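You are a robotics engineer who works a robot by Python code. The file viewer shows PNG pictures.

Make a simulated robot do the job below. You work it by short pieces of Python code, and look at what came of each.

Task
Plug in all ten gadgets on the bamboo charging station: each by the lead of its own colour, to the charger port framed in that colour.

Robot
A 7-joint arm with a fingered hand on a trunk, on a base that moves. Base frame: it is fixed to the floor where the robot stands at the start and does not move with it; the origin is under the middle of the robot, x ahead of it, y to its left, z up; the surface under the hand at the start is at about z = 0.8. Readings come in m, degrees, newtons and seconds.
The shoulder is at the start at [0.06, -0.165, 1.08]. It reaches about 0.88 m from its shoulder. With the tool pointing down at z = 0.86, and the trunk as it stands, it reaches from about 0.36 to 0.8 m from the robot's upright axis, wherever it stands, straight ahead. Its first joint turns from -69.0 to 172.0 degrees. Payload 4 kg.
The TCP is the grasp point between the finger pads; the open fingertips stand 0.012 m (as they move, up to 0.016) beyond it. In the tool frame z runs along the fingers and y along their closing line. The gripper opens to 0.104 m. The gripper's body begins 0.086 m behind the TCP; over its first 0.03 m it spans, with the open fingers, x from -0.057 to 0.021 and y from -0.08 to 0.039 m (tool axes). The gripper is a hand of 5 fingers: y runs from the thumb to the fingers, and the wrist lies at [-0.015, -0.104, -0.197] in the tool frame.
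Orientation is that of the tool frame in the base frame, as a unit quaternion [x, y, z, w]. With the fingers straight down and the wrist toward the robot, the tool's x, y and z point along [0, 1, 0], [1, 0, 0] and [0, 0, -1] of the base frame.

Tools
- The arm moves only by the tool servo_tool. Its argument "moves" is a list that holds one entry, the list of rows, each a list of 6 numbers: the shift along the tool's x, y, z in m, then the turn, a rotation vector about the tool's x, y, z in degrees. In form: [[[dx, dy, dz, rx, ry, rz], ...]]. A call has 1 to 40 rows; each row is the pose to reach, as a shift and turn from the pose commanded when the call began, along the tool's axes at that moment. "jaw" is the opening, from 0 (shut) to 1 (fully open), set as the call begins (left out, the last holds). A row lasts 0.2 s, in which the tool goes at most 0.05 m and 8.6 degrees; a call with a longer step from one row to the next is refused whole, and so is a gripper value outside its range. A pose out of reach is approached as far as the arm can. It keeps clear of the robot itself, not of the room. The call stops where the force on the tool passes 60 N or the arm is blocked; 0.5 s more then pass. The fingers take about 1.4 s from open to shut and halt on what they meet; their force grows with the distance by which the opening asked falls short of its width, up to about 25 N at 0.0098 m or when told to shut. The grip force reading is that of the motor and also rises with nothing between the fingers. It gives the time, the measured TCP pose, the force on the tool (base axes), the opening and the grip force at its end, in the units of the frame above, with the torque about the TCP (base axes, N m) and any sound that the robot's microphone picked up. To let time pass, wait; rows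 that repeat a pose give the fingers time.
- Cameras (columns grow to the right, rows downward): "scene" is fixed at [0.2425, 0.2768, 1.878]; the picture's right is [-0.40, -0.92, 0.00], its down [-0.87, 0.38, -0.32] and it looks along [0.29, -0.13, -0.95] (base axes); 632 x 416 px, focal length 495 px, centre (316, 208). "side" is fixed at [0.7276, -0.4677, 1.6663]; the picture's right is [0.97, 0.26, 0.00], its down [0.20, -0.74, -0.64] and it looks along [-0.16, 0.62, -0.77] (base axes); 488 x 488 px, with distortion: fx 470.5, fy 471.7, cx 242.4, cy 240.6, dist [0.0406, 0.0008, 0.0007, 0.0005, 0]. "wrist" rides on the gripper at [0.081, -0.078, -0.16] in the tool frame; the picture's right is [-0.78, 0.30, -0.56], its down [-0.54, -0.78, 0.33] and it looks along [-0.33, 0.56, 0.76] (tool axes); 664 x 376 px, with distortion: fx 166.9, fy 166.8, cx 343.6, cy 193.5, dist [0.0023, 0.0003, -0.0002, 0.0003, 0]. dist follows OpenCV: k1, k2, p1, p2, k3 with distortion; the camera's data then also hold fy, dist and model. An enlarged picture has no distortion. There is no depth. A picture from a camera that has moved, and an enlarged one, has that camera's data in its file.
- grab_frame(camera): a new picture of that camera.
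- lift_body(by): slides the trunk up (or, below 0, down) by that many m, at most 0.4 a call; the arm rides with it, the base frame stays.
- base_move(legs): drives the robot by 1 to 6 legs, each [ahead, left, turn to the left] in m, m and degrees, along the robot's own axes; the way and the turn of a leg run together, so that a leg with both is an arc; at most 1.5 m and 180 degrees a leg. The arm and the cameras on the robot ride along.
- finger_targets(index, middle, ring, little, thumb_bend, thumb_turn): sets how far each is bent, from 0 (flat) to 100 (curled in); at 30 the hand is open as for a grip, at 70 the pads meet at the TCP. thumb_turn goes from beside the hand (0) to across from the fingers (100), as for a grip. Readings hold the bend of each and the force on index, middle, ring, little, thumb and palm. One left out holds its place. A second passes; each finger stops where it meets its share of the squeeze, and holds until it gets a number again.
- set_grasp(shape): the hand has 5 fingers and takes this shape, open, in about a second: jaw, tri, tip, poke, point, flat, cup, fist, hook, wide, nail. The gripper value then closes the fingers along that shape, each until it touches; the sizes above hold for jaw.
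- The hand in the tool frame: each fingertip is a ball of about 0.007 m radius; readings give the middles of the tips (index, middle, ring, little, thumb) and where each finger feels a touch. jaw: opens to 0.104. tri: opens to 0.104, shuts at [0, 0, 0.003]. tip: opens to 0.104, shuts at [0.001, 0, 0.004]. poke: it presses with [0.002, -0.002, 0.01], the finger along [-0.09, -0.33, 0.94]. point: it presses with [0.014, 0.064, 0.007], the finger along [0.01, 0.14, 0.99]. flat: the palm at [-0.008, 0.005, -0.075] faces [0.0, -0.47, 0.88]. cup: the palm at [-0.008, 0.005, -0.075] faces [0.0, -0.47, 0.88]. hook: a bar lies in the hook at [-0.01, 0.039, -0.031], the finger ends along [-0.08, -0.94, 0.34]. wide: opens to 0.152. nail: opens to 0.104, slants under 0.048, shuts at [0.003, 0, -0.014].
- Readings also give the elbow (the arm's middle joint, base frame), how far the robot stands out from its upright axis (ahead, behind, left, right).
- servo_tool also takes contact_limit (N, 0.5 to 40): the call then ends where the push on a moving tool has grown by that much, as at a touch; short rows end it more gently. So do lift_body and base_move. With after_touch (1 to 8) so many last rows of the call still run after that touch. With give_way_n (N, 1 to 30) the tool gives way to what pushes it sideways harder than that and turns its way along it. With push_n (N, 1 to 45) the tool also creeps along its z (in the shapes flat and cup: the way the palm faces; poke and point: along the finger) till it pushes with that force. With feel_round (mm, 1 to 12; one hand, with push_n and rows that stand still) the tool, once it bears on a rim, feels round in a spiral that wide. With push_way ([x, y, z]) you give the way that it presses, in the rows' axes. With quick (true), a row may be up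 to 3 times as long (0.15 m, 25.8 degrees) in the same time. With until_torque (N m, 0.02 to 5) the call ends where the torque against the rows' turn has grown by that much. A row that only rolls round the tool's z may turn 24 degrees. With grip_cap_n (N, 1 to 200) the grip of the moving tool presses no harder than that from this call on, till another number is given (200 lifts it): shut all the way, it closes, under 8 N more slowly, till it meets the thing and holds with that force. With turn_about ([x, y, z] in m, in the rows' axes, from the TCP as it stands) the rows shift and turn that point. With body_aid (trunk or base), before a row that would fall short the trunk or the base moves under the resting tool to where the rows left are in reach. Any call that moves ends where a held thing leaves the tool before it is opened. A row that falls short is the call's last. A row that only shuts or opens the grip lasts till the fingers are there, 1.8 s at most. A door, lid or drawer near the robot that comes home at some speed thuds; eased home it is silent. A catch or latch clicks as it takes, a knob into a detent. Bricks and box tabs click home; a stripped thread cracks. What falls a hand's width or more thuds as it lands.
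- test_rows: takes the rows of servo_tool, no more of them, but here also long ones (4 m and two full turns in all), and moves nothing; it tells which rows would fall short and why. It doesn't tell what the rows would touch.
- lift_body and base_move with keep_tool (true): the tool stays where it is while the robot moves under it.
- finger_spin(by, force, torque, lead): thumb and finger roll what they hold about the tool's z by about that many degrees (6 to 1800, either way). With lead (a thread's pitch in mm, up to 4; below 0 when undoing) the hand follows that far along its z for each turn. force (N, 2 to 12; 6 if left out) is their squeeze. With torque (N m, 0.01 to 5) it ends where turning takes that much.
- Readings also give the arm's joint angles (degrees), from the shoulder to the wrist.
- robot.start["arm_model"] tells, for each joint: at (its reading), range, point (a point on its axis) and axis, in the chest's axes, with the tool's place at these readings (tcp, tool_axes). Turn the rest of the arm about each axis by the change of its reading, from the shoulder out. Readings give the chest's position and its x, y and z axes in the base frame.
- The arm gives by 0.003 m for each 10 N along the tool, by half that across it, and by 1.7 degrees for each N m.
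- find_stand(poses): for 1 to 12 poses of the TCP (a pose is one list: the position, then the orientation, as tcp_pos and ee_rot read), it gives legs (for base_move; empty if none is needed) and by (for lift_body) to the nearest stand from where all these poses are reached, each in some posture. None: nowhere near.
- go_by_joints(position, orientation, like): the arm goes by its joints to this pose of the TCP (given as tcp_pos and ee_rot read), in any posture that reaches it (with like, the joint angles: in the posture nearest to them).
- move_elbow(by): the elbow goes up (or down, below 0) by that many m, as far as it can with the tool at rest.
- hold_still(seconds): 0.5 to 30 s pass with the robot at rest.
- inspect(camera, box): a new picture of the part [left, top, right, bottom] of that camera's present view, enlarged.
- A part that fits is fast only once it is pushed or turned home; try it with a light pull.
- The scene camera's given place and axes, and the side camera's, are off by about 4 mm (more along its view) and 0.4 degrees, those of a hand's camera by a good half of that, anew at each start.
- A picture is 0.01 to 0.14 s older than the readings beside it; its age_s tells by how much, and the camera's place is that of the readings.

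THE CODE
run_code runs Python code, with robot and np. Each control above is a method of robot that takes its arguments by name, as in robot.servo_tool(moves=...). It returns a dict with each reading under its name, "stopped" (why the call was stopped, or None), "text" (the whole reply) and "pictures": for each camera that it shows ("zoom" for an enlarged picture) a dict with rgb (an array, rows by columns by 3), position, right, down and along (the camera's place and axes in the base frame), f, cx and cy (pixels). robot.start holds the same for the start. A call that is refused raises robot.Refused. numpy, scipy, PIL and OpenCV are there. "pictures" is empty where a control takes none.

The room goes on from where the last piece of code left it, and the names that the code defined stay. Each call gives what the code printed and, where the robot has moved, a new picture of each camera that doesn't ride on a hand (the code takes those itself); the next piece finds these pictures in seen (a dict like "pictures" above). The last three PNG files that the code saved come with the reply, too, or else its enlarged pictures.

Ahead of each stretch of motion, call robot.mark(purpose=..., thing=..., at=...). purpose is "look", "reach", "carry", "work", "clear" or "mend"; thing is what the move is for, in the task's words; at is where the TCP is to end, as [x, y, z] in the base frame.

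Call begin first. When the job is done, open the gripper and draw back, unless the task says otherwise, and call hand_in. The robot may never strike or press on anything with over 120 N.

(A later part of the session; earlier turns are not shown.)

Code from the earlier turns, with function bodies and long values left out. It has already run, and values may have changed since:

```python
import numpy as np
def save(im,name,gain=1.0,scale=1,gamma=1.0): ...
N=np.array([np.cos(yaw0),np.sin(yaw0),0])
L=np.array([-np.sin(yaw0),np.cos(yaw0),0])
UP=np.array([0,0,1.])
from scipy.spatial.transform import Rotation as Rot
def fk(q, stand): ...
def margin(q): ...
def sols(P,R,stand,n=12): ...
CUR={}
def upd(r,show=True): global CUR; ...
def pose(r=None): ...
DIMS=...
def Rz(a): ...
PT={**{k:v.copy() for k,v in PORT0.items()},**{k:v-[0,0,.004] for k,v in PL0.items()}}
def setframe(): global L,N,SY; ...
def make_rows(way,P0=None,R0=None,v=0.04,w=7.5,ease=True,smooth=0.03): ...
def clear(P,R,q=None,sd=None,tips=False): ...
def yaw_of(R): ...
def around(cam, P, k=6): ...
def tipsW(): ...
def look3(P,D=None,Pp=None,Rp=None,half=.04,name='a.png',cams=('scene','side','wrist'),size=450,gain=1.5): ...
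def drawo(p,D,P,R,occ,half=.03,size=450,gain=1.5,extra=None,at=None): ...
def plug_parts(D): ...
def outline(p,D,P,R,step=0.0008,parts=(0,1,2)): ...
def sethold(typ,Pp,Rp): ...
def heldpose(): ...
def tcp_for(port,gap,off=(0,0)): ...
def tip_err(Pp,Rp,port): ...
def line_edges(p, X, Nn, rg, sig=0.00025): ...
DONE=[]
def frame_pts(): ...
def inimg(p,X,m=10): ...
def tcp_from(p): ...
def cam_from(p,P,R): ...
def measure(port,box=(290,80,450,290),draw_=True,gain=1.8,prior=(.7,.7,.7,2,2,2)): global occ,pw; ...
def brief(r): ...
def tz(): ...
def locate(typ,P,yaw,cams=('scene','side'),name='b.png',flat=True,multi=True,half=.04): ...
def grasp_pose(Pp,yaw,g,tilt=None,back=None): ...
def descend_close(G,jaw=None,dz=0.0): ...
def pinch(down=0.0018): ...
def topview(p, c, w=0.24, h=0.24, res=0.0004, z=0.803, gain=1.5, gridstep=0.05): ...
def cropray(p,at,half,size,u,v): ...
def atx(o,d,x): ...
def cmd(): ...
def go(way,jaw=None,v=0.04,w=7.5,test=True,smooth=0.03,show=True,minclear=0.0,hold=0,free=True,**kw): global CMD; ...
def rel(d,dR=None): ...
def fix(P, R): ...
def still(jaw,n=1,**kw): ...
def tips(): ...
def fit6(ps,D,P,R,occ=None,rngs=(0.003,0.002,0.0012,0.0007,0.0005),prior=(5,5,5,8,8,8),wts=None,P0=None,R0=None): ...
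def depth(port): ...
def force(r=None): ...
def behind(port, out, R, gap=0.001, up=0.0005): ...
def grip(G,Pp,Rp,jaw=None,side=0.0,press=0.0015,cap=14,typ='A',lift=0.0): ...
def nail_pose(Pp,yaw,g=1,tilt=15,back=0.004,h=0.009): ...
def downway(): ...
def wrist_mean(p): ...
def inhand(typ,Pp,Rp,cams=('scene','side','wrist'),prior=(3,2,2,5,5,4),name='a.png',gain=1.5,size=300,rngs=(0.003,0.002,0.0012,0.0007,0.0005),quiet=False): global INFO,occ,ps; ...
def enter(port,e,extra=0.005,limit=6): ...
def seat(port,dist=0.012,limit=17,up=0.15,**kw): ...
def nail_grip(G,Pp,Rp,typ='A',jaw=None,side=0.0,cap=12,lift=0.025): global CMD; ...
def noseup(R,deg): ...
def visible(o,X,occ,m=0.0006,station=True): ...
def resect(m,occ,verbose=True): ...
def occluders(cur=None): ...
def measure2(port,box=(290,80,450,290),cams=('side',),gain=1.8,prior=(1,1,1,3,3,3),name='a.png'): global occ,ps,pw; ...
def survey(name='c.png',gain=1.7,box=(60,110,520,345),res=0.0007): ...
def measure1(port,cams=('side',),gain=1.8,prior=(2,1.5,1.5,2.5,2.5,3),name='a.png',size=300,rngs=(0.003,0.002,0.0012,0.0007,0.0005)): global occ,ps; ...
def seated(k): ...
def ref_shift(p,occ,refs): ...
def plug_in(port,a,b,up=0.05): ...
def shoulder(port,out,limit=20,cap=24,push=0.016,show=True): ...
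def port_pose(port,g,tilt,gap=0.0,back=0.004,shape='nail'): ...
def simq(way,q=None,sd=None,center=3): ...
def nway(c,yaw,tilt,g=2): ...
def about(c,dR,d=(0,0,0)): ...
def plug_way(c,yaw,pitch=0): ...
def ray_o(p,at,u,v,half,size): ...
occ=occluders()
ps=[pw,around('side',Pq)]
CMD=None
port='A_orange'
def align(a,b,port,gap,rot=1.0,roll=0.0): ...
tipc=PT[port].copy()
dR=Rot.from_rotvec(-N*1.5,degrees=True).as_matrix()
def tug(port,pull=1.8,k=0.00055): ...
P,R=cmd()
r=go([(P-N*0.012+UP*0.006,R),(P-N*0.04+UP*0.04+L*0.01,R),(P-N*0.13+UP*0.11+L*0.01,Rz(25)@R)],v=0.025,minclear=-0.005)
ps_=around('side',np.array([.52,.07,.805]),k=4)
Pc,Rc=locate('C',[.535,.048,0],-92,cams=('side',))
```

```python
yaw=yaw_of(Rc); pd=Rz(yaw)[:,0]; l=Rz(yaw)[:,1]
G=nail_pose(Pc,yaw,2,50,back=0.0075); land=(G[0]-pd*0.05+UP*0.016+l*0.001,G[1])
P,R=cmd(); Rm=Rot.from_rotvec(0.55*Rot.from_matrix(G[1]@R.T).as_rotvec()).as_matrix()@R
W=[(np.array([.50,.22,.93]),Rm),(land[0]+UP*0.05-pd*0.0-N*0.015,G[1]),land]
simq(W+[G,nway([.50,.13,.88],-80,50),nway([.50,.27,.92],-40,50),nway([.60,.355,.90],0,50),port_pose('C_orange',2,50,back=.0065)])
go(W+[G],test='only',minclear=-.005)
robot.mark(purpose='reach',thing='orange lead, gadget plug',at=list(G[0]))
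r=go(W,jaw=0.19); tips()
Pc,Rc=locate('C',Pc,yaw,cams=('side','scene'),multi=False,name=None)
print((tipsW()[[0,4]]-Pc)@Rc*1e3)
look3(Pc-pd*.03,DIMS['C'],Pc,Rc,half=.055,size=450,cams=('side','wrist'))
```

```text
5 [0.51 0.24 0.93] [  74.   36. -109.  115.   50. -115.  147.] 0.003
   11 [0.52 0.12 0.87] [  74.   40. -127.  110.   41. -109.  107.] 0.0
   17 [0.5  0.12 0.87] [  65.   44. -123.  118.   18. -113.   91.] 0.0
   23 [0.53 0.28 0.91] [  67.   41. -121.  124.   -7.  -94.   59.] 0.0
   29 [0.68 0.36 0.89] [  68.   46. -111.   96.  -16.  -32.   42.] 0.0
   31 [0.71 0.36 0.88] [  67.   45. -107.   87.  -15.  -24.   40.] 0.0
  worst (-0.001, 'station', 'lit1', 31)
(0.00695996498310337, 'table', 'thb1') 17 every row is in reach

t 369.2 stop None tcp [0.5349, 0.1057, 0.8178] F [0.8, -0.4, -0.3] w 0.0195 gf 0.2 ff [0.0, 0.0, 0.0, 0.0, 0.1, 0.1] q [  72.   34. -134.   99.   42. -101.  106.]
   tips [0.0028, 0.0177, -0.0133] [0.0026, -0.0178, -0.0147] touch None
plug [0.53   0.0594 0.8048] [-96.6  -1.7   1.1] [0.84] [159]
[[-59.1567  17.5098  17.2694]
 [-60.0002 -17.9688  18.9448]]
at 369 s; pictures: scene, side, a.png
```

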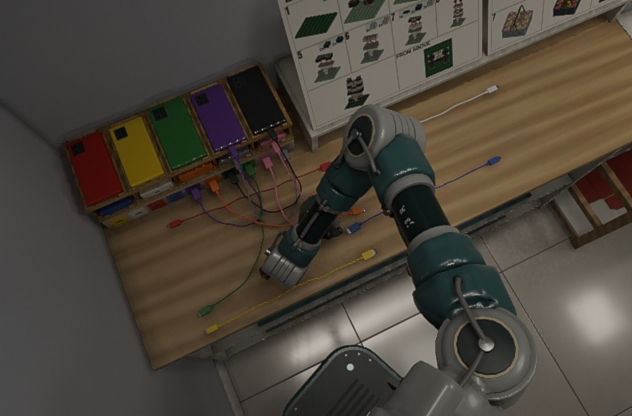

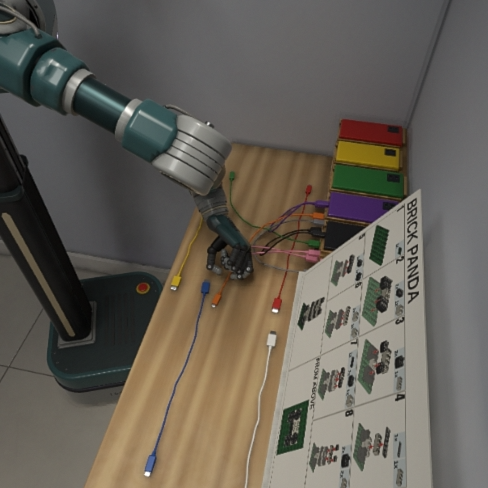

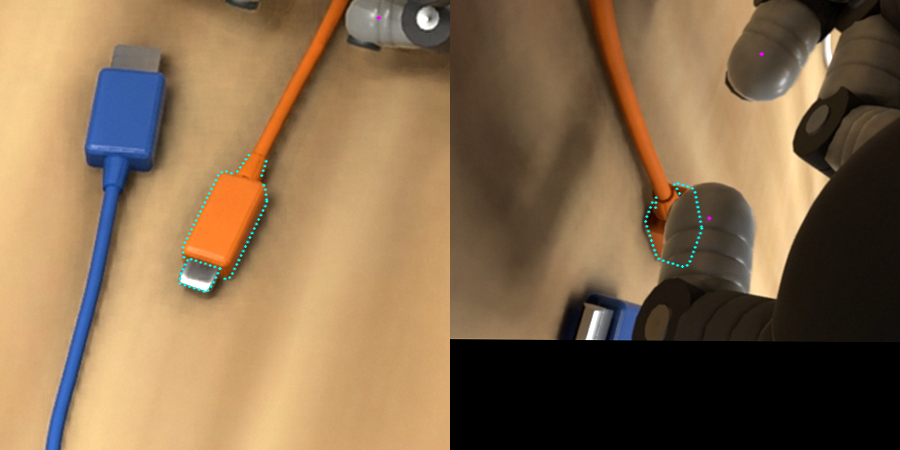

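```python
T=tipsW(); c=T[[0,4]].mean(0); dR=Rot.from_rotvec(-l*2,degrees=True).as_matrix()
print('tilt',np.degrees(np.arccos(-(dR@pose()[1])[2,2])))
r=go([about(c,dR,pd*0.003-UP*0.010),about(c,dR,pd*0.004-UP*0.018)],v=0.004,smooth=0,test=False,contact_limit=2.5,minclear=-0.005,free=False); tips()
e=(tipsW()[[0,4]]-Pc)@Rc; print(e*1e3); e=e.mean(0)
up=0.0008 if r['stopped'] else 0
r=go([rel(UP*up+pd*0.004-l*e[1]*0.5),rel(UP*up+pd*(-e[0]-0.0085)-l*e[1])],v=0.005,smooth=0,test=False,contact_limit=7,minclear=-0.005,free=False); tips()
Pc,Rc=locate('C',Pc,yaw,cams=('side',),multi=False,name=None)
print((tipsW()[[0,4]]-Pc)@Rc*1e3)
look3(Pc-l*.01,half=.045,size=450,cams=('side','wrist'))
```

```text
tilt 52.36851778643994
t 371.4 stop stopped in row 7: the force on the tool changed by as much as was asked; the commanded pose now lies on the row's line, as far along as the tool got tcp [0.5349, 0.1003, 0.8021] F [0.0, 0.2, -0.2] w 0.0195 gf 0.0 ff [0.0, 0.0, 0.1, 0.0, 0.2, 0.1] q [  67.   34. -131.   95.   39. -101.  103.]
   tips [0.0028, 0.0177, -0.0133] [0.0024, -0.0183, -0.0152] touch None
[[-53.4704  17.862    1.3011]
 [-54.6734 -18.0994   3.5602]]
t 374.0 stop None tcp [0.5294, 0.0541, 0.8024] F [0.5, 1.5, 1.1] w 0.0195 gf 0.0 ff [0.0, 0.1, 0.1, 0.1, 1.7, 0.0] q [  65.   41. -130.   98.   33. -101.  102.]
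   tips [0.0028, 0.0177, -0.0133] [0.0024, -0.0183, -0.0152] touch [None, [0.0036, -0.0364, -0.0137]]
plug [0.5299 0.0598 0.8048] [-96.2  -0.7   1.2] [0.63] [156]
[[ -6.4645  17.9471   3.0912]
 [ -7.9162 -17.9997   5.434 ]]
at 374 s; pictures: scene, side, a.png
```

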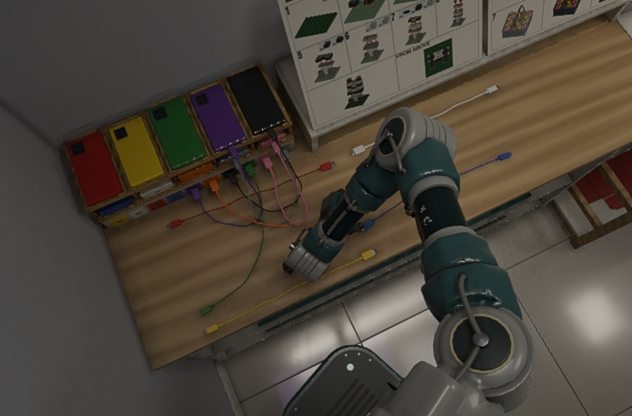

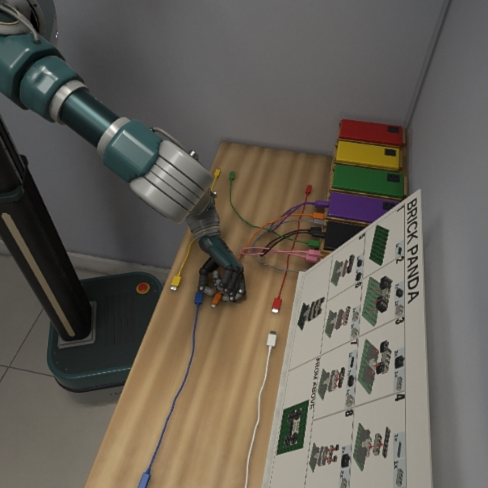

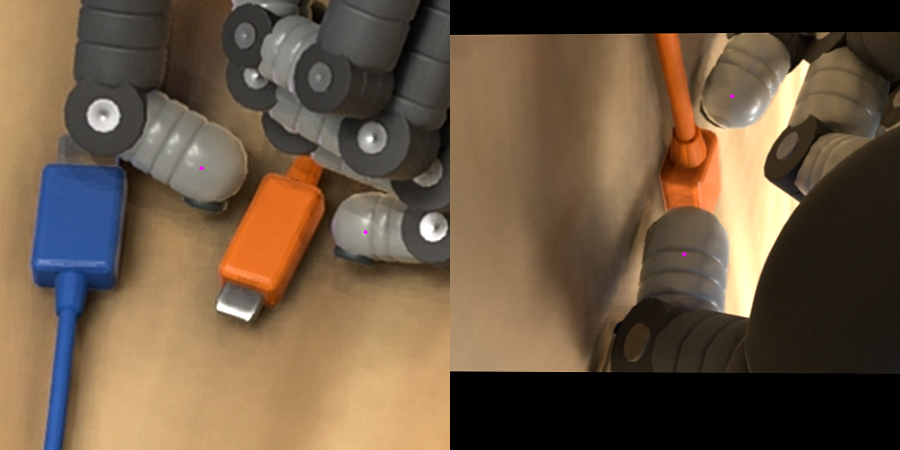

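```python
r=go([rel(pd*0.0035),rel(-pd*0.0005-UP*0.0012)],v=0.004,smooth=0,test=False,minclear=-0.005,free=False); tips()
def close_on(Pp,Rp,typ,cap=12,lift=0.022):
    global CMD
    r=upd(robot.servo_tool(moves=[[[0,0,0,0,0,0]]*2],push_n=3.5,push_way=downway(),jaw=0.0,grip_cap_n=cap)); CMD=None; tips()
    P,R=pose(); lat=(Pp-P)@R[:,1]; mid=(CUR['fingertips'][0][1]+CUR['fingertips'][4][1])/2
    sethold(typ,Pp+R[:,1]*(mid-lat)+UP*.0007,Rp)
    if lift: r=go([rel(UP*lift)],v=0.009,test=False); tips()
close_on(Pc,Rc,'C')
a,b=inhand('C',*heldpose(),cams=('side','wrist'),size=400); print((tipsW()[[0,4]]-a)@b*1e3)
```

```text
t 375.5 stop None tcp [0.5288, 0.0554, 0.802] F [-0.8, 0.0, 1.4] w 0.0196 gf 0.0 ff [0.4, 0.0, 0.0, 0.0, 1.1, 0.0] q [  65.   41. -130.   98.   33. -101.  102.]
   tips [0.0028, 0.0177, -0.0133] [0.0024, -0.0183, -0.0152] touch [None, [0.0083, -0.0127, -0.0073]]
t 377.0 stop None tcp [0.5293, 0.0575, 0.8007] F [0.5, 0.3, 5.6] w 0.0095 gf 11.3 ff [10.3, 0.0, 0.1, 0.0, 7.0, 0.0] q [  65.   41. -130.   98.   33. -101.  102.]
   tips [0.0029, 0.0108, -0.0137] [0.0029, -0.0132, -0.0158] touch [[0.003, 0.0058, -0.0102], [0.0018, -0.0069, -0.0118]]
t 378.2 stop None tcp [0.5299, 0.0549, 0.8229] F [0.3, 0.3, -0.3] w 0.0081 gf 5.1 ff [5.2, 0.0, 0.1, 0.0, 5.1, 0.1] q [  67.   43. -129.  102.   33. -103.  101.]
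   tips [0.003, 0.0112, -0.0128] [0.0031, -0.013, -0.0152] touch [[0.0019, 0.0061, -0.0118], [0.002, -0.0075, -0.0127]]
held [0.5296 0.0594 0.8262] [-98.7  -0.4  -0.3] good [0.89 0.78] [117, 36] sd [0.21 0.54 0.81 1.92 0.9  0.44] sh [-0.28 -0.1  -0.56] moved [-2.1  0.4 -1.5]
[[ -7.9651  11.6799   2.1673]
 [ -8.9834 -12.5802   3.5166]]
at 378 s; pictures: scene, side, a.png
```

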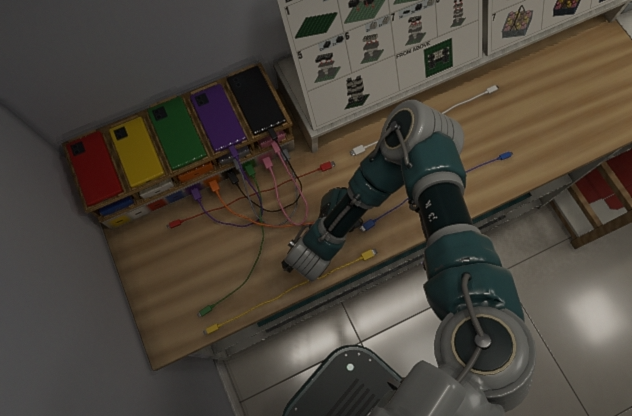

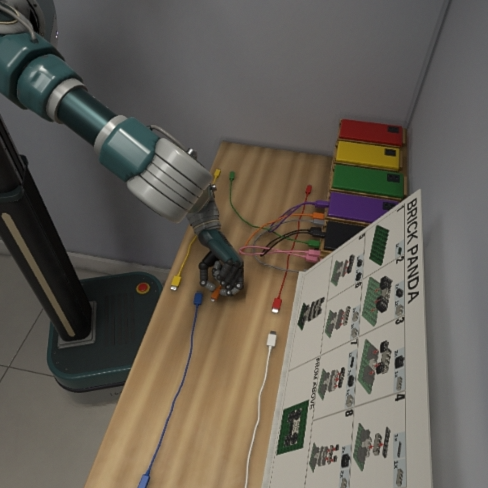

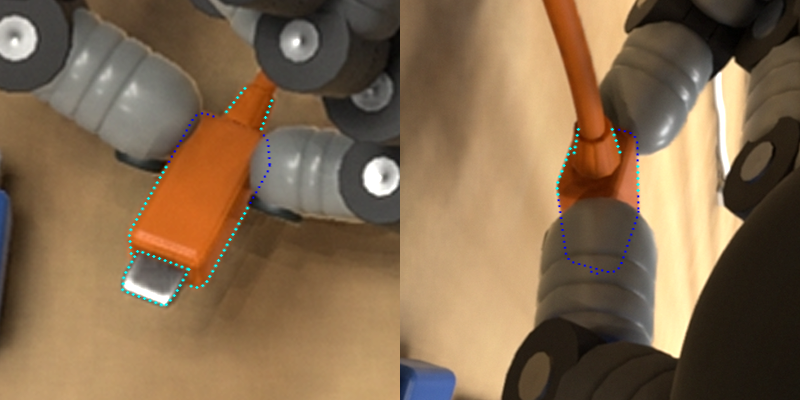

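```python
sethold('C',a,b); port='C_orange'
robot.mark(purpose='carry',thing='orange lead, gadget plug',at=list(tcp_for(port,0.0)[0]))
W=[plug_way([.51,.10,.865],-80),plug_way([.495,.19,.91],-48),plug_way([.52,.31,.93],-15),plug_way([.61,.355,.90],0),tcp_for(port,0.015)]
r=go(W,jaw=0,grip_cap_n=22,v=0.032); tips()
a,b=measure2(port,box=(270,80,450,290)); print(clear(*tcp_for(port,-0.0064))[:2])
```

```text
t 382.5 stop None tcp [0.6906, 0.357, 0.8819] F [-0.8, 0.5, 0.7] w 0.0066 gf 10.1 ff [9.9, 0.1, 0.1, 0.0, 10.0, 0.0] q [  75.   44. -122.   93.  -27.  -31.   56.]
   tips [0.0032, 0.0094, -0.013] [0.0031, -0.013, -0.0152] touch [[0.0019, 0.0051, -0.0113], [0.0028, -0.0078, -0.0117]]
resect [-1.17  0.83  0.97  0.85  0.6  -0.36] edges 283 good 0.9 ports 5
read [-16.16  -2.07  -0.93] pred [-15.64  -0.96  -0.52] fit [-15.16  -1.6   -1.49] [1.2 1.  2.4] [0.74 0.93] [35, 110]
[(0.00343245418028729, 'station', 'lit1'), (0.09062319396328612, 'table', 'thb1')]
at 383 s; pictures: scene, side, a.png
```

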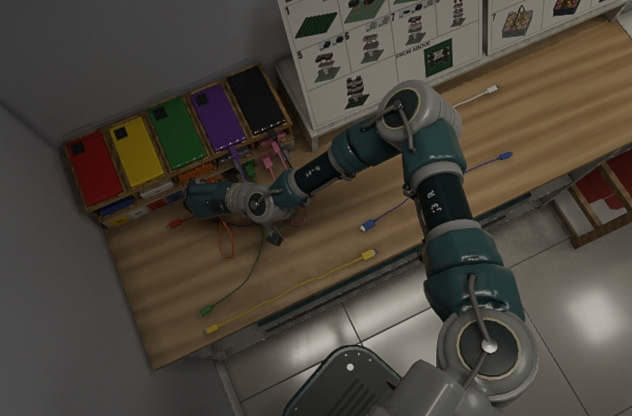

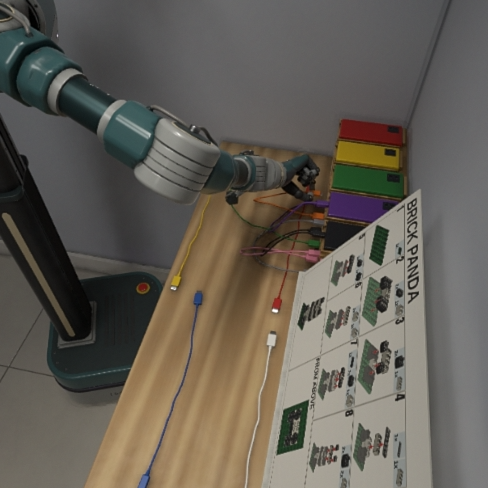

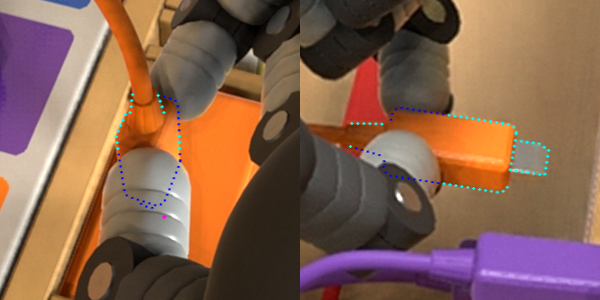

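```python
robot.mark(purpose='work',thing='orange gadget plug into the orange gadget',at=list(tcp_for(port,-0.0064)[0]))
r=go([align(a,b,port,0.0035,rot=0.6)],v=0.004,w=2,test=False,free=False,minclear=-.005)
a,b=measure2(port,box=(270,80,450,290))
p1=around('scene',PT[port])
save(np.hstack([drawo(p1,None,PT[port],None,None,half=.02,size=400,gain=2.2),drawo(ps[0],DIMS['C'],a,b,occ,half=.02,size=400,gain=1.3,extra=[PT[port]]),drawo(ps[1],DIMS['C'],a,b,occ,half=.025,size=400,gain=1.3,extra=[PT[port]])]),'b.png')
```

```text
t 383.8 stop None tcp [0.7028, 0.36, 0.8831] F [0.1, -0.3, -0.2] w 0.0066 gf 9.9 ff [9.8, 0.0, 0.1, 0.0, 9.9, 0.0] q [  76.   43. -122.   90.  -25.  -28.   55.]
resect [ 0.02  1.05 -0.13  1.47  0.92 -0.22] edges 281 good 0.9 ports 5
read [-3.34 -0.03 -0.82] pred [-3.71  0.14  0.13] fit [-3.63  0.46 -0.23] [1.5 0.6 3.9] [0.78 0.97] [36, 96]
at 384 s; pictures: scene, side, a.png, b.png
```

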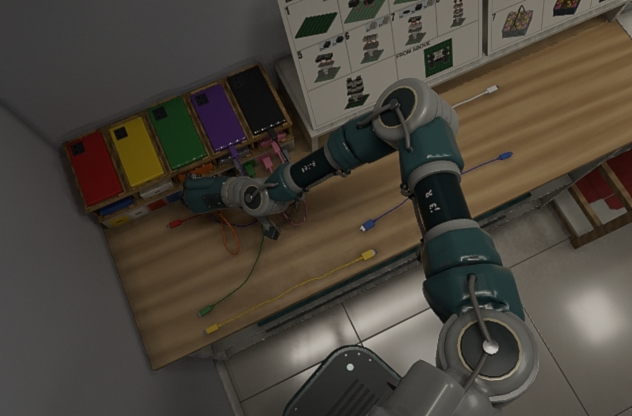

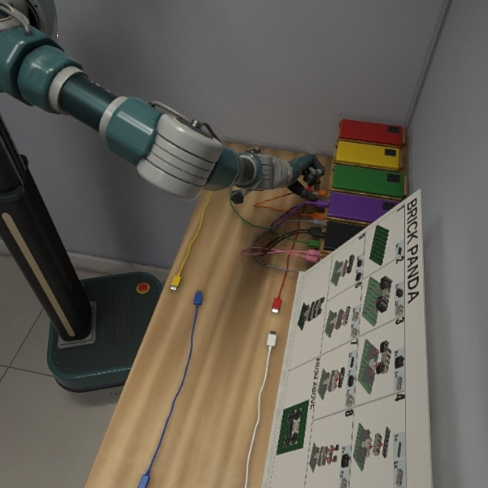

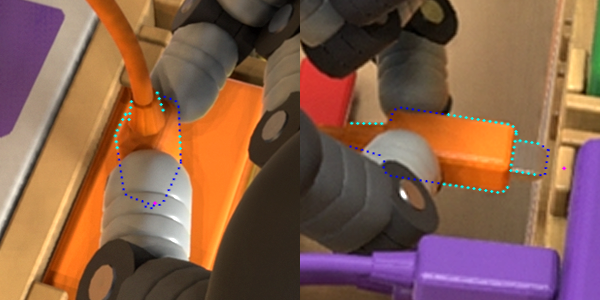

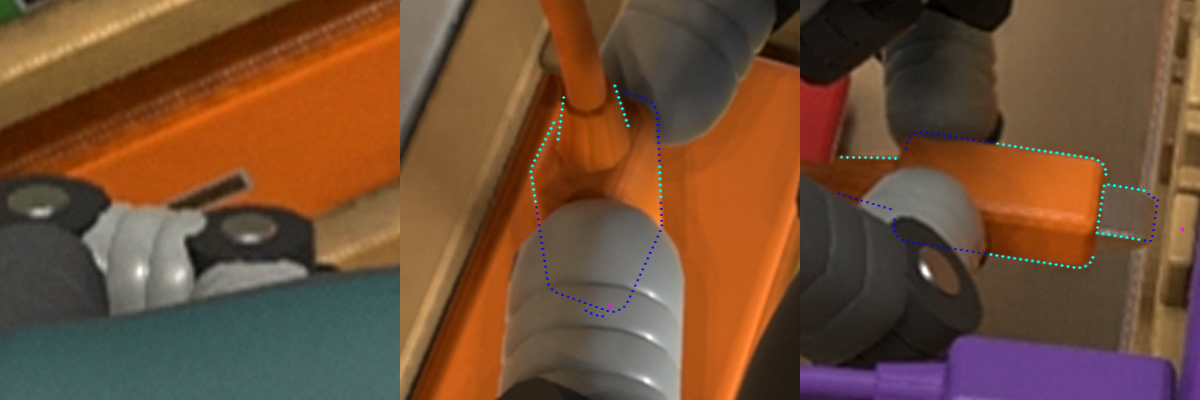

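```python
e=tip_err(a,b,port); e[1]+=0.4; sethold('C',a,b)
d=enter(port,e,extra=0.0045,limit=5); ok='snap' in str(CUR.get('heard')); tips()
if not ok and d[0]>1.5:
    ok=seat(port,dist=0.0105,limit=12,jaw=0,grip_cap_n=200,up=0.05)
print(ok,CUR['finger forces'])
look3(PT[port]-N*.012,half=.025,size=400,cams=('side','wrist'),gain=1.5)
```

```text
t 386.4 stop stopped in row 6: the force on the tool changed by as much as was asked; the commanded pose now lies on the row's line, as far along as the tool got tcp [0.708, 0.3608, 0.8833] F [-1.6, -0.9, 0.2] w 0.0064 gf 21.8 ff [19.9, 0.0, 0.0, 0.0, 20.1, 0.0] q [  76.   43. -122.   89.  -26.  -27.   55.]
   depth [ 1.6   1.   -0.03] F [-1.6 -0.8  0.2]
   tips [0.0032, 0.0094, -0.013] [0.0026, -0.0138, -0.015] touch [[0.0005, 0.004, -0.0087], [-0.0009, -0.0083, -0.0102]]
t 388.5 stop None tcp [0.714, 0.3595, 0.8844] F [-8.8, -1.1, 0.3] w 0.0072 gf 25.1 ff [24.7, 0.1, 0.0, 0.0, 25.4, 0.1] q [  76.   42. -121.   88.  -26.  -25.   56.]
  HEARD snap
   depth [ 7.56 -0.49  1.  ] F [-8.8 -0.7  0.3]
   tips [0.0036, 0.0103, -0.0131] [0.0037, -0.0127, -0.0158] touch [[0.0012, 0.0049, -0.0088], [-0.0005, -0.0075, -0.0096]]
True [24.7, 0.1, 0.0, 0.0, 25.4, 0.1]
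at 389 s; pictures: scene, side, a.png
```

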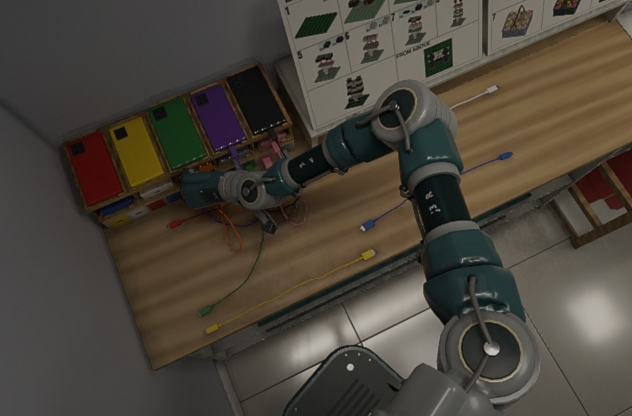

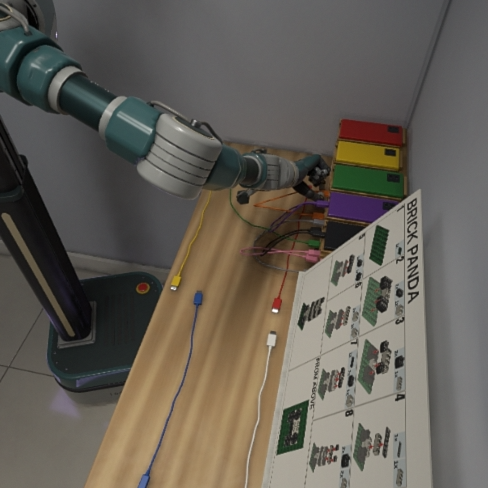

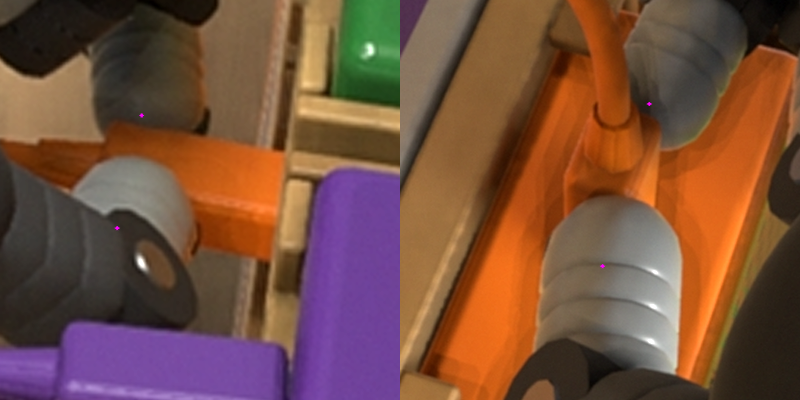

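```python
h=tug(port,pull=1.3)
Pg,Rg=locate('C',[.455,.452,0],100,name='a.png'); Py,Ry=locate('C',[.415,.452,0],92,name=None)
p1=around('scene',np.array([.45,.44,.805]),k=3); save(topview(p1,[0.47,0.43],0.22,0.2,0.00035,z=0.807,gain=1.7,gridstep=0.02),'b.png')
```

```text
t 389.9 stop None tcp [0.713, 0.358, 0.8852] F [-0.6, 0.5, -0.7] w 0.0064 gf 10.8 ff [12.6, 0.0, 0.1, 0.0, 12.1, 0.0] q [  76.   43. -121.   88.  -26.  -26.   55.]
   pull [-0.6  0.5 -0.7] [-1.1 -1.5  0.8]
plug [0.4553 0.45   0.8048] [100.8  -0.1  -0.6] [1.] [173]
plug [0.4143 0.4497 0.8048] [92.6 -0.5  1.5] [0.9] [172]
at 390 s; pictures: scene, side, a.png, b.png
```

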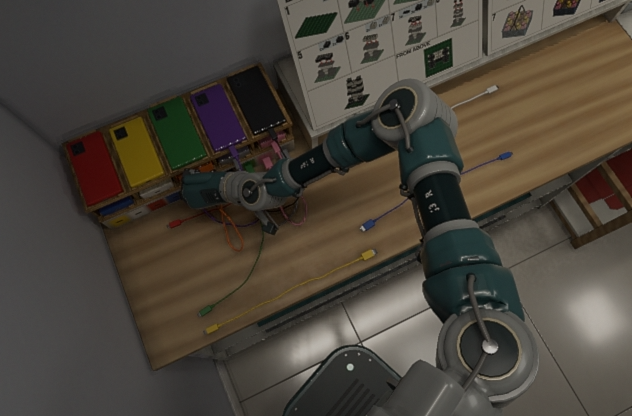

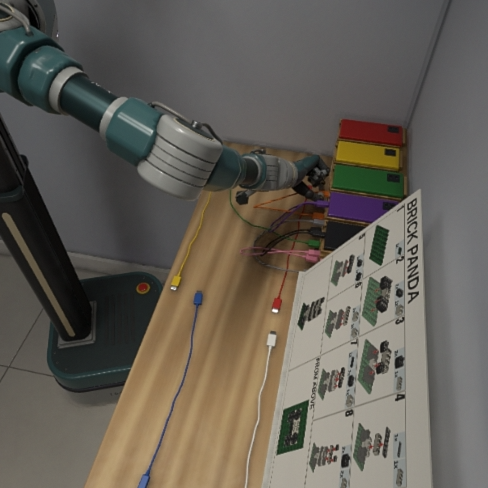

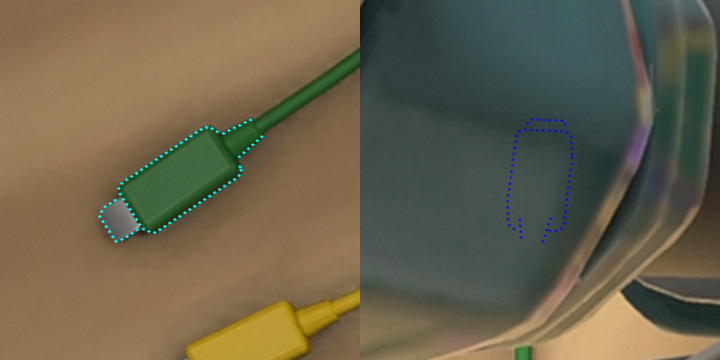

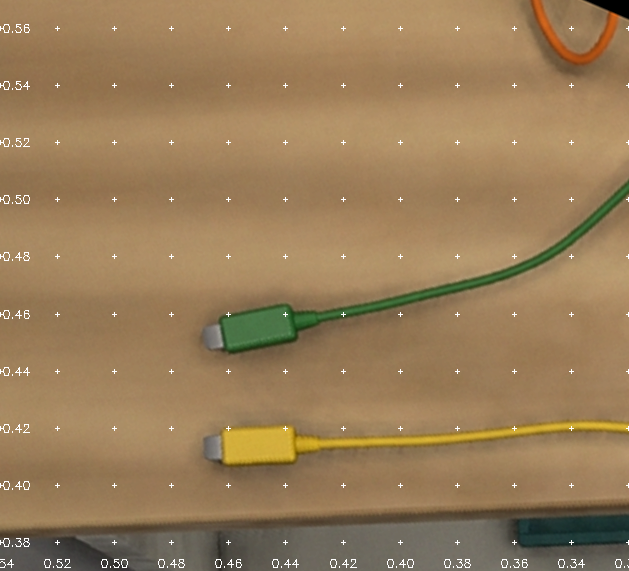

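```python
r=go([rel(-N*0.003)],v=0.0015,hold=1,test=False,minclear=-0.012,free=False); print(force())
yaw=yaw_of(Rg); G=nail_pose(Pg,yaw+1.5,1,20,back=0.008); pre=(G[0]+UP*0.014,G[1])
P,R=cmd(); Rm=Rot.from_rotvec(0.5*Rot.from_matrix(G[1]@R.T).as_rotvec()).as_matrix()@R
W=[(P-N*0.012+UP*0.012,R),(P-N*0.06+UP*0.055+L*0.02,R),(np.array([.54,.42,.96]),Rm),(G[0]+UP*0.06,G[1]),pre]
W2=[nway([.48,.44,.87],85,20,1),nway([.54,.39,.94],40,20,1),nway([.63,.36,.96],5,20,1),port_pose('C_green',1,20,back=.008)]
q=simq(W); q=simq(W2,q=q)
rows,PP,RR=make_rows(W+W2,*cmd(),v=0.08,w=12,smooth=0.0); print(len(rows)); print(robot.test_rows(moves=[rows[:40]])['text'][:700])
for h in (25,45):
  for nm,X in (('pick',G),('port',W2[-1])):
    print(h,nm,[(np.round(q).tolist(),round(margin(q))) for q in sols(*X,(0.0635,0.2248,h,1.30),n=10)[:4]])
```

```text
t 391.8 stop None tcp [0.7105, 0.3588, 0.8839] F [1.7, 0.5, -1.2] w 0.0058 gf 22.1 ff [22.1, 0.0, 0.2, 0.1, 21.6, 0.0] q [  76.   43. -122.   89.  -25.  -26.   55.]
[ 1.7  0.4 -1.2]
   5 [0.6  0.4  0.95] [  72.   45. -107.  113.    1.  -52.   48.] 0.0
   11 [0.51 0.43 0.93] [ 53.  38. -88. 117.   6. -71.  76.] 0.0
   17 [0.46 0.45 0.82] [ 32.  31. -78. 106.  -1. -66. 102.] 0.0
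   18 [0.46 0.45 0.81] [ 30.  31. -78. 104.  -3. -64. 102.] 0.0
  worst (0.022, 'table', 'thb1', 18)
   5 [0.51 0.42 0.89] [  26.   20.  -60.  108.   -9. -100.  114.] 0.0
   11 [0.59 0.37 0.94] [  24.   -3.  -29.   92.  -36. -115.  113.] 0.009
   16 [0.7  0.36 0.93] [  41.  -12.   -7.   60.  -47. -106.  121.] 0.0
  worst (0.012, 'station', 'thb1', 16)
21
would fall short: row 20, 21 (row 20: joint 7 at its end (1 is at the shoulder); short by 0.003 m and 18.0 degrees; another posture of the arm reaches the last pose; with body_aid the robot looks for a place from which the rows are in reach)
fingertips at the last pose, as now bent (base frame): [[0.704, 0.348, 0.947], [0.677, 0.359, 0.986], [0.657, 0.36, 0.986], [0.645, 0.36, 0.987], [0.701, 0.371, 0.948]]
25 pick [([6.0, 17.0, -45.0, 102.0, -9.0, -60.0, 72.0], 40)]
25 port [([83.0, 13.0, -114.0, 59.0, -111.0, 95.0, -9.0], 20), ([41.0, -19.0, 5.0, 59.0, -60.0, -100.0, 117.0], 4)]
45 pick [([-10.0, 23.0, -25.0, 111.0, -12.0, -60.0, 77.0], 33)]
45 port [([83.0, 42.0, -112.0, 78.0, -112.0, 97.0, -0.0], 18), ([38.0, -15.0, 33.0, 78.0, -72.0, -94.0, 104.0], 8), ([41.0, -19.0, 40.0, 78.0, 102.0, 89.0, -77.0], 4)]
at 392 s; pictures: scene, side
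```

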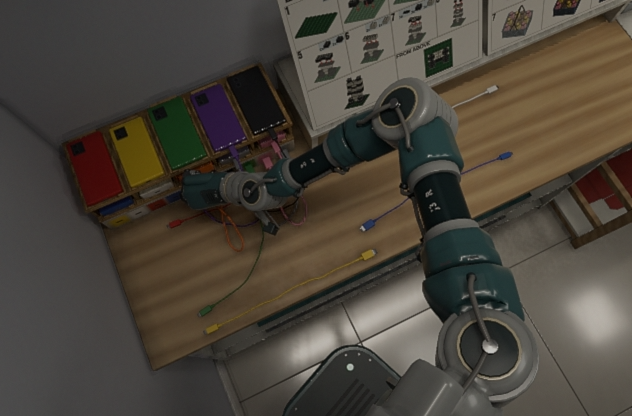

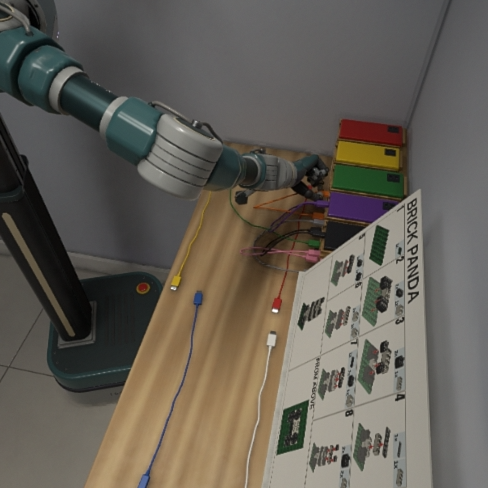

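```python
def ikfix(P,R,sd,q0,j3,iters=60):
    q=np.array(q0,float); q[2]=j3; idx=[0,1,3,4,5,6]
    for it in range(iters):
        p,r,pts,ax=fk(q,sd); e=np.r_[P-p,0.3*Rot.from_matrix(R@r.T).as_rotvec()]
        J=np.vstack([np.cross(ax,p-pts).T,0.3*ax.T])[:,idx]
        dq=np.degrees(np.linalg.solve(J.T@J+1e-6*np.eye(6),J.T@e)); m=np.abs(dq).max()
        if m>12: dq*=12/m
        q[idx]+=dq
        if m<1e-3: break
    return q,np.linalg.norm(e)
def family(P,R,sd,q0,j3s=(-130,-110,-90,-70,-50,-30,-10)):
    q=np.array(q0,float); out=[]
    q,_=ikfix(P,R,sd,q,q[2]); qq=q.copy()
    for side in (sorted([j for j in j3s if j<=q0[2]],reverse=True),sorted([j for j in j3s if j>q0[2]])):
        q=qq.copy()
        for j in side:
            q,e=ikfix(P,R,sd,q,j); out.append((j,np.round(q).astype(int).tolist(),round(margin(q)) if e<1e-3 else None))
    return sorted(out)
for nm,X,q0 in (('greenG1',port_pose('C_green',1,20,back=.008),[55,12,-78,49,30,-98,166]),('blueG1',port_pose('A_blue',1,20,back=.008),[55,12,-78,49,30,-98,166])):
  for h,cz in ((25,1.3),(25,1.4),(48,1.3),(48,1.4),(60,1.35)):
    F=family(*X,(0.0635,0.2248,h,cz),q0); print(nm,h,cz,[f[2] for f in F],max(F,key=lambda f:-99 if f[2] is None else f[2])[1])
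for tilt in (25,40):
  X=nail_pose(Pg,yaw,2,tilt,back=.007)
  for h,cz in ((25,1.3),(25,1.4),(48,1.3),(48,1.4)):
    F=family(*X,(0.0635,0.2248,h,cz),[32,66,-72,70,-48,81,-14]); print('G2pick',tilt,h,cz,[f[2] for f in F],max(F,key=lambda f:-99 if f[2] is None else f[2])[1])
```

```text
greenG1 25 1.3 [-1, 1, 7, 3, 0, 2, 8] [42, -10, -10, 59, -43, -107, 122]
greenG1 25 1.4 [2, 5, 9, 16, 16, 17, 13] [44, -3, -30, 41, -20, -98, 141]
greenG1 48 1.3 [-12, -8, -4, 2, -4, -7, -6] [56, 47, -70, 80, 43, -113, 170]
greenG1 48 1.4 [-12, -9, -4, 2, 9, 7, 8] [39, 35, -50, 66, 21, -106, 161]
greenG1 60 1.35 [-15, -12, -9, -5, 1, 1, -2] [34, 57, -50, 82, 38, -109, 171]
blueG1 25 1.3 [None, None, None, None, None, None, None] [62, -17, -130, 1, 82, -81, 152]
blueG1 25 1.4 [None, None, None, None, None, None, None] [55, -16, -130, 1, 79, -76, 157]
blueG1 48 1.3 [-7, -5, -1, 5, 12, 11, 13] [36, 9, -10, 51, -25, -102, 142]
blueG1 48 1.4 [None, None, None, None, None, None, None] [53, 4, -130, 1, 91, -72, 158]
blueG1 60 1.35 [-10, -8, -5, 0, 6, 14, 17] [29, 21, -10, 50, -13, -98, 149]
G2pick 25 25 1.3 [17, 37, 43, 33, 22, 12, 2] [56, 20, -90, 63, -68, 72, 36]
G2pick 25 25 1.4 [17, 28, 29, 28, 25, 21, 16] [49, 6, -90, 33, -66, 72, 18]
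G2pick 25 48 1.3 [17, 37, 56, 48, 38, 26, 12] [52, 49, -90, 80, -60, 59, 38]
G2pick 25 48 1.4 [17, 37, 56, 49, 41, 31, 22] [45, 37, -90, 58, -56, 58, 23]
G2pick 40 25 1.3 [17, 37, 47, 40, 29, 18, 7] [54, 24, -90, 64, -56, 66, 19]
G2pick 40 25 1.4 [17, 30, 30, 30, 29, 25, 19] [52, 8, -110, 32, -33, 67, -4]
G2pick 40 48 1.3 [17, 37, 57, 55, 47, 35, 21] [49, 52, -90, 80, -45, 53, 15]
G2pick 40 48 1.4 [17, 37, 54, 53, 45, 36, 27] [41, 39, -90, 56, -39, 57, 0]
at 392 s; pictures: none, as the robot has not moved
```

```python
G=nail_pose(Pg,yaw,2,35,back=0.0075); pre=(G[0]+UP*0.015,G[1])
P,R=cmd(); Rm=Rot.from_rotvec(0.45*Rot.from_matrix(G[1]@R.T).as_rotvec()).as_matrix()@R
W=[(P-N*0.012+UP*0.012,R),(P-N*0.06+UP*0.055+L*0.02,R),(np.array([.53,.43,.95]),Rm),(G[0]+UP*0.06,G[1]),pre]
W2=[nway([.46,.44,.87],95,35),nway([.52,.40,.94],55,35),nway([.62,.36,.96],8,35),port_pose('C_green',2,35,back=.0075)]
q=simq(W); q=simq(W2,q=q)
rows,PP,RR=make_rows(W+W2,*cmd(),v=0.08,w=12,smooth=0.0); t=robot.test_rows(moves=[rows[:40]])['text']; print(t[:300])
assert 'every row' in t
robot.mark(purpose='clear',thing='orange lead',at=[0.65,0.38,0.94])
r=still(0.19)
robot.mark(purpose='reach',thing='green lead, gadget plug',at=list(G[0]))
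r=go(W,jaw=0.18,v=0.035,minclear=-0.003); tips()
Pg,Rg=locate('C',Pg,yaw,multi=False,name=None)
print((tipsW()[[0,4]]-Pg)@Rg*1e3)
look3(Pg,DIMS['C'],Pg,Rg,half=.045,size=400)
```

```text
5 [0.58 0.41 0.95] [  85.   47. -124.  109.   -5.  -17.   25.] 0.0
   11 [0.49 0.44 0.91] [  90.   33. -132.   95.  -12.   25.   19.] 0.0
   17 [0.45 0.45 0.81] [  70.   21. -119.   67.  -32.   56.   15.] 0.0
  worst (0.023, 'station', 'lit1', 0)
   5 [0.51 0.42 0.91] [  79.   43. -115.   96.  -43.   29.   51.] 0.0
   11 [0.6  0.37 0.94] [ 104.   39. -147.  106.  -37.  -12.   86.] 0.0
   16 [0.71 0.36 0.94] [  98.   37. -141.   90.   -7.  -12.   67.] 0.0
  worst (0.01, 'station', 'thb1', 16)
every row is in reach
fingertips at the last pose, as now bent (base frame): [[0.702, 0.368, 0.945], [0.685, 0.355, 0.99], [0.696, 0.354, 1.006], [0.702, 0.353, 1.016], [0.702, 0.345, 0.948]]
t 393.6 stop None tcp [0.7101, 0.3589, 0.8843] F [-0.7, -0.1, 0.2] w 0.0209 gf 0.1 ff [0.0, 0.0, 0.0, 0.1, 0.1, 0.0] q [  76.   43. -122.   89.  -25.  -26.   54.]
t 397.9 stop None tcp [0.454, 0.4487, 0.8153] F [-1.2, 0.1, 0.0] w 0.0199 gf 0.1 ff [0.1, 0.1, 0.0, 0.0, 0.1, 0.1] q [  73.   20. -124.   68.  -27.   55.   12.]
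   tips [0.0026, 0.017, -0.0142] [0.0027, -0.0169, -0.0156] touch None
plug [0.4553 0.4494 0.8047] [101.5  -1.1  -1.1] [0.55] [115]
[[-11.0287  17.9409  20.9213]
 [-12.0302 -15.9724  21.1704]]
at 398 s; pictures: scene, side, a.png
```

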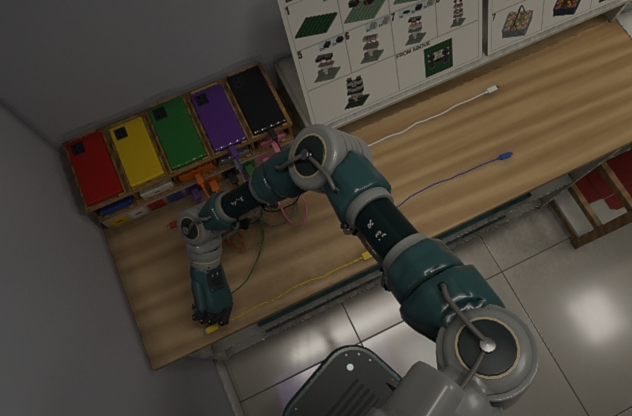

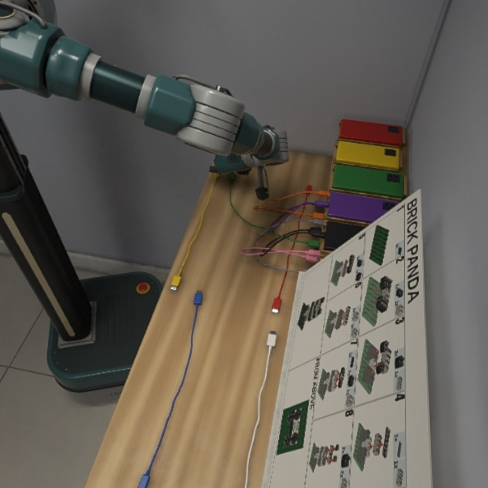

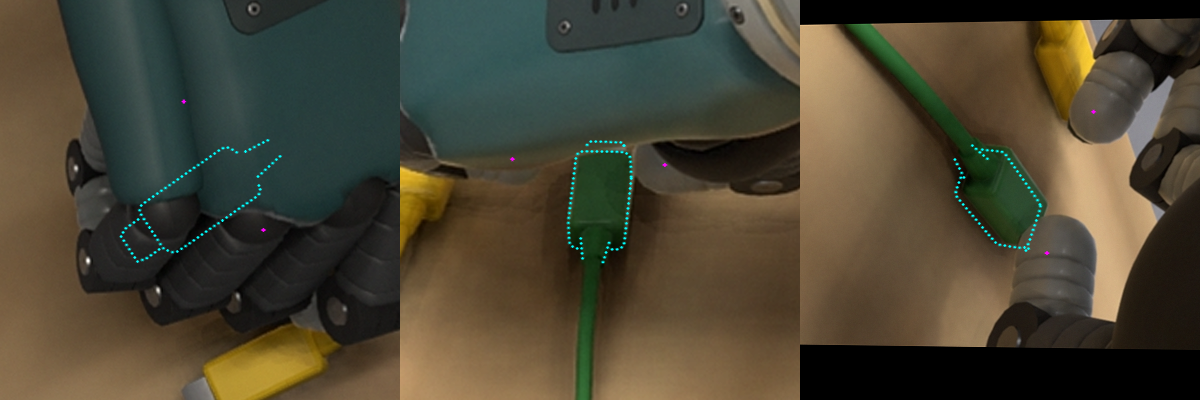

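```python
Pg=np.array([0.4553,0.450,0.8048]); pd=Rz(yaw)[:,0]; l=Rz(yaw)[:,1]
G=(G[0]+pd*0.001,G[1])
nail_grip(G,Pg,Rg,'C',side=0.0)
a,b=inhand('C',*heldpose(),cams=('side','wrist'),size=400); print((tipsW()[[0,4]]-a)@b*1e3)
```

```text
t 399.6 stop stopped in row 6: the force on the tool changed by as much as was asked; the commanded pose now lies on the row's line, as far along as the tool got tcp [0.4551, 0.4533, 0.8017] F [-0.2, -0.5, -0.7] w 0.0198 gf 0.0 ff [0.0, 0.0, 0.1, 0.0, 0.0, 0.0] q [  71.   18. -124.   64.  -27.   55.   11.]
   off [ 0.5 -0.3  3.6]
   z 1.6 [0.2, 0.0, -0.3] [0.0, 0.1, 0.0, 0.0, 0.1, 0.0]
t 402.3 stop None tcp [0.4551, 0.4537, 0.7997] F [0.5, 0.8, 5.7] w 0.0088 gf 12.3 ff [11.9, 0.0, 0.0, 0.0, 10.5, 0.0] q [  70.   18. -123.   63.  -27.   56.   10.]
   tips [0.0044, 0.011, -0.0139] [0.0023, -0.0132, -0.0162] touch [[0.002, 0.0073, -0.0098], [0.0011, -0.0073, -0.0111]]
t 403.6 stop None tcp [0.4551, 0.4531, 0.8222] F [-0.2, 0.8, 0.9] w 0.0081 gf 12.2 ff [9.6, 0.0, 0.0, 0.1, 9.4, 0.0] q [  74.   20. -124.   68.  -28.   55.   13.]
   tips [0.0046, 0.0114, -0.014] [0.0023, -0.0132, -0.0162] touch [[0.0016, 0.0056, -0.0098], [0.0012, -0.0067, -0.0119]]
held [0.4567 0.4496 0.8274] [102.1   0.6  -4.8] good [0.88 0.94] [40, 51] sd [0.42 1.2  1.07 2.56 1.1  1.07] sh [-0.22 -0.27 -0.29] moved [-0.1  0.2 -0.4]
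[[ -7.8685  12.0278   4.7575]
 [ -7.5721 -12.7574   5.7021]]
at 404 s; pictures: scene, side, a.png
```

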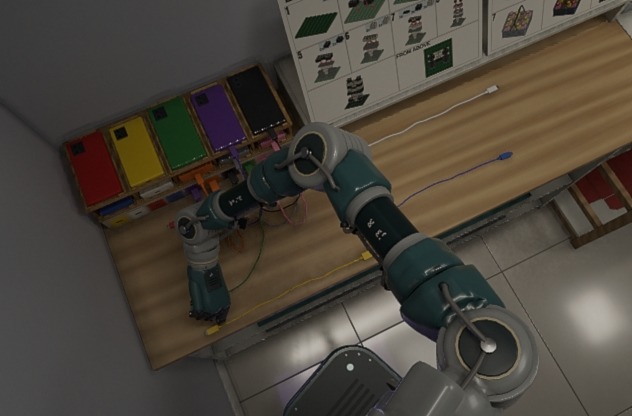

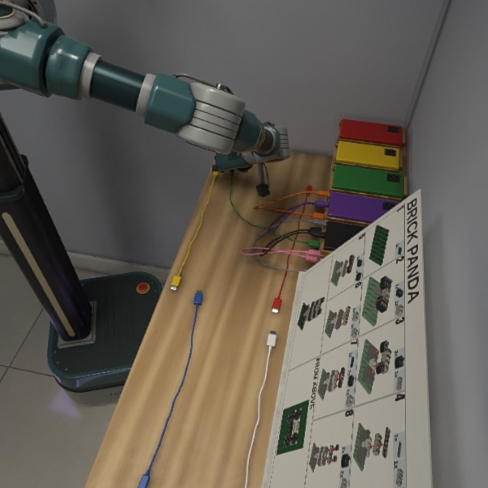

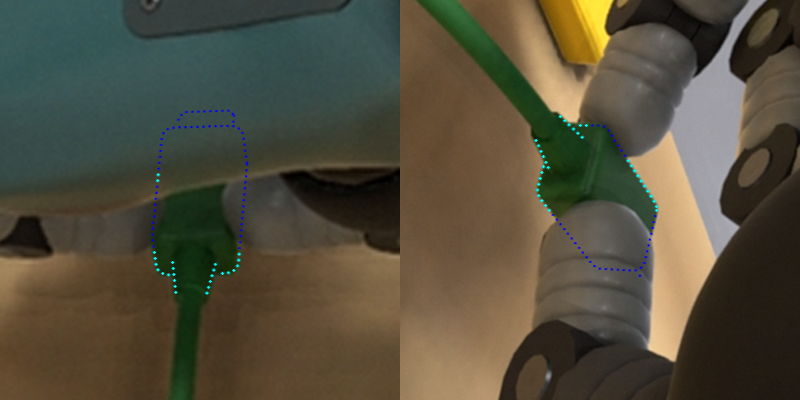

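```python
sethold('C',a,b); port='C_green'
robot.mark(purpose='carry',thing='green lead, gadget plug',at=list(tcp_for(port,0.0)[0]))
W=[plug_way([.46,.44,.88],95),plug_way([.52,.41,.95],58),plug_way([.62,.365,.965],12),tcp_for(port,0.015)]
r=go(W,jaw=0,grip_cap_n=20,v=0.03); tips()
a,b=measure2(port,box=(240,80,420,290)); print(clear(*tcp_for(port,-0.0064))[:2])
```

```text
t 407.4 stop None tcp [0.6906, 0.3594, 0.9373] F [-0.7, -0.2, -0.4] w 0.0062 gf 19.7 ff [16.3, 0.0, 0.1, 0.1, 16.3, 0.1] q [  91.   45. -130.   95.   -5.  -15.   58.]
   tips [0.0056, 0.01, -0.0127] [0.0023, -0.0129, -0.0155] touch [[0.0016, 0.005, -0.0107], [0.0018, -0.0073, -0.0111]]
resect [-0.84  0.3  -0.01  1.07 -1.24  0.86] edges 293 good 0.77 ports 7
read [-15.21  -0.06   0.31] pred [-14.7   -0.49   1.25] fit [-15.55  -0.8    0.46] [0.7 2.8 1.8] [0.9  0.79] [50, 97]
[(0.007990507139445066, 'station', 'thb1'), (0.14780436926896434, 'table', 'thb1')]
at 407 s; pictures: scene, side, a.png
```

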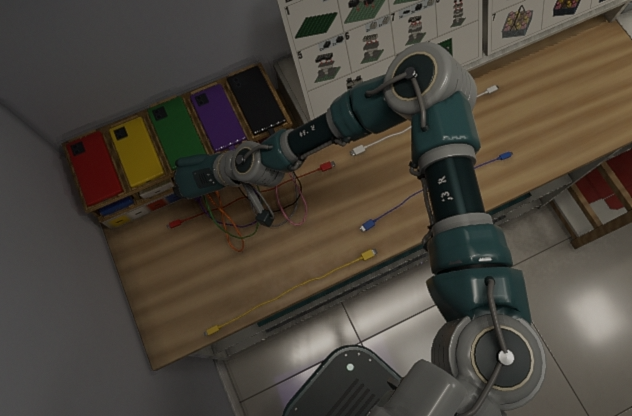

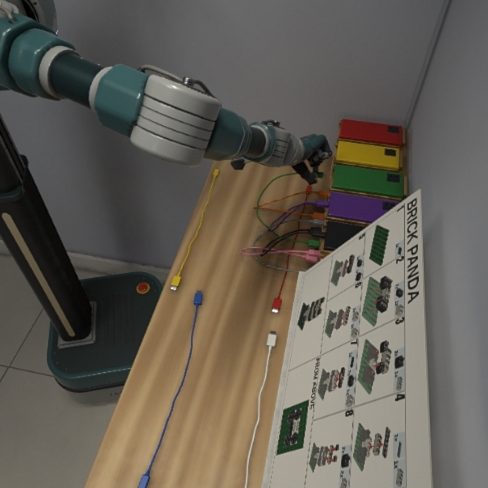

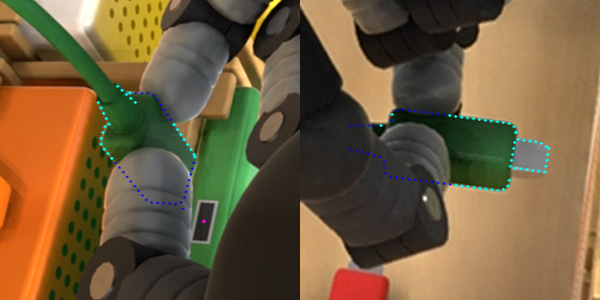

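```python
robot.mark(purpose='work',thing='green gadget plug into the green gadget',at=list(tcp_for(port,-0.0064)[0]))
r=go([align(a,b,port,0.0035,rot=0.6)],v=0.004,w=2,test=False,free=False,minclear=-.005)
a,b=measure2(port,box=(240,80,420,290))
```

```text
t 408.8 stop None tcp [0.7025, 0.3606, 0.9368] F [-1.2, -0.1, -0.3] w 0.0062 gf 20.0 ff [16.5, 0.0, 0.1, 0.0, 16.3, 0.0] q [  94.   43. -133.   92.   -1.  -11.   58.]
resect [-0.67  0.23  0.13  0.61 -0.79  0.02] edges 291 good 0.78 ports 7
read [-3.94  0.7  -1.48] pred [-4.6   0.45 -0.72] fit [-4.79 -0.39  0.11] [0.2 2.4 2.6] [0.95 0.77] [57, 87]
at 409 s; pictures: scene, side, a.png
```

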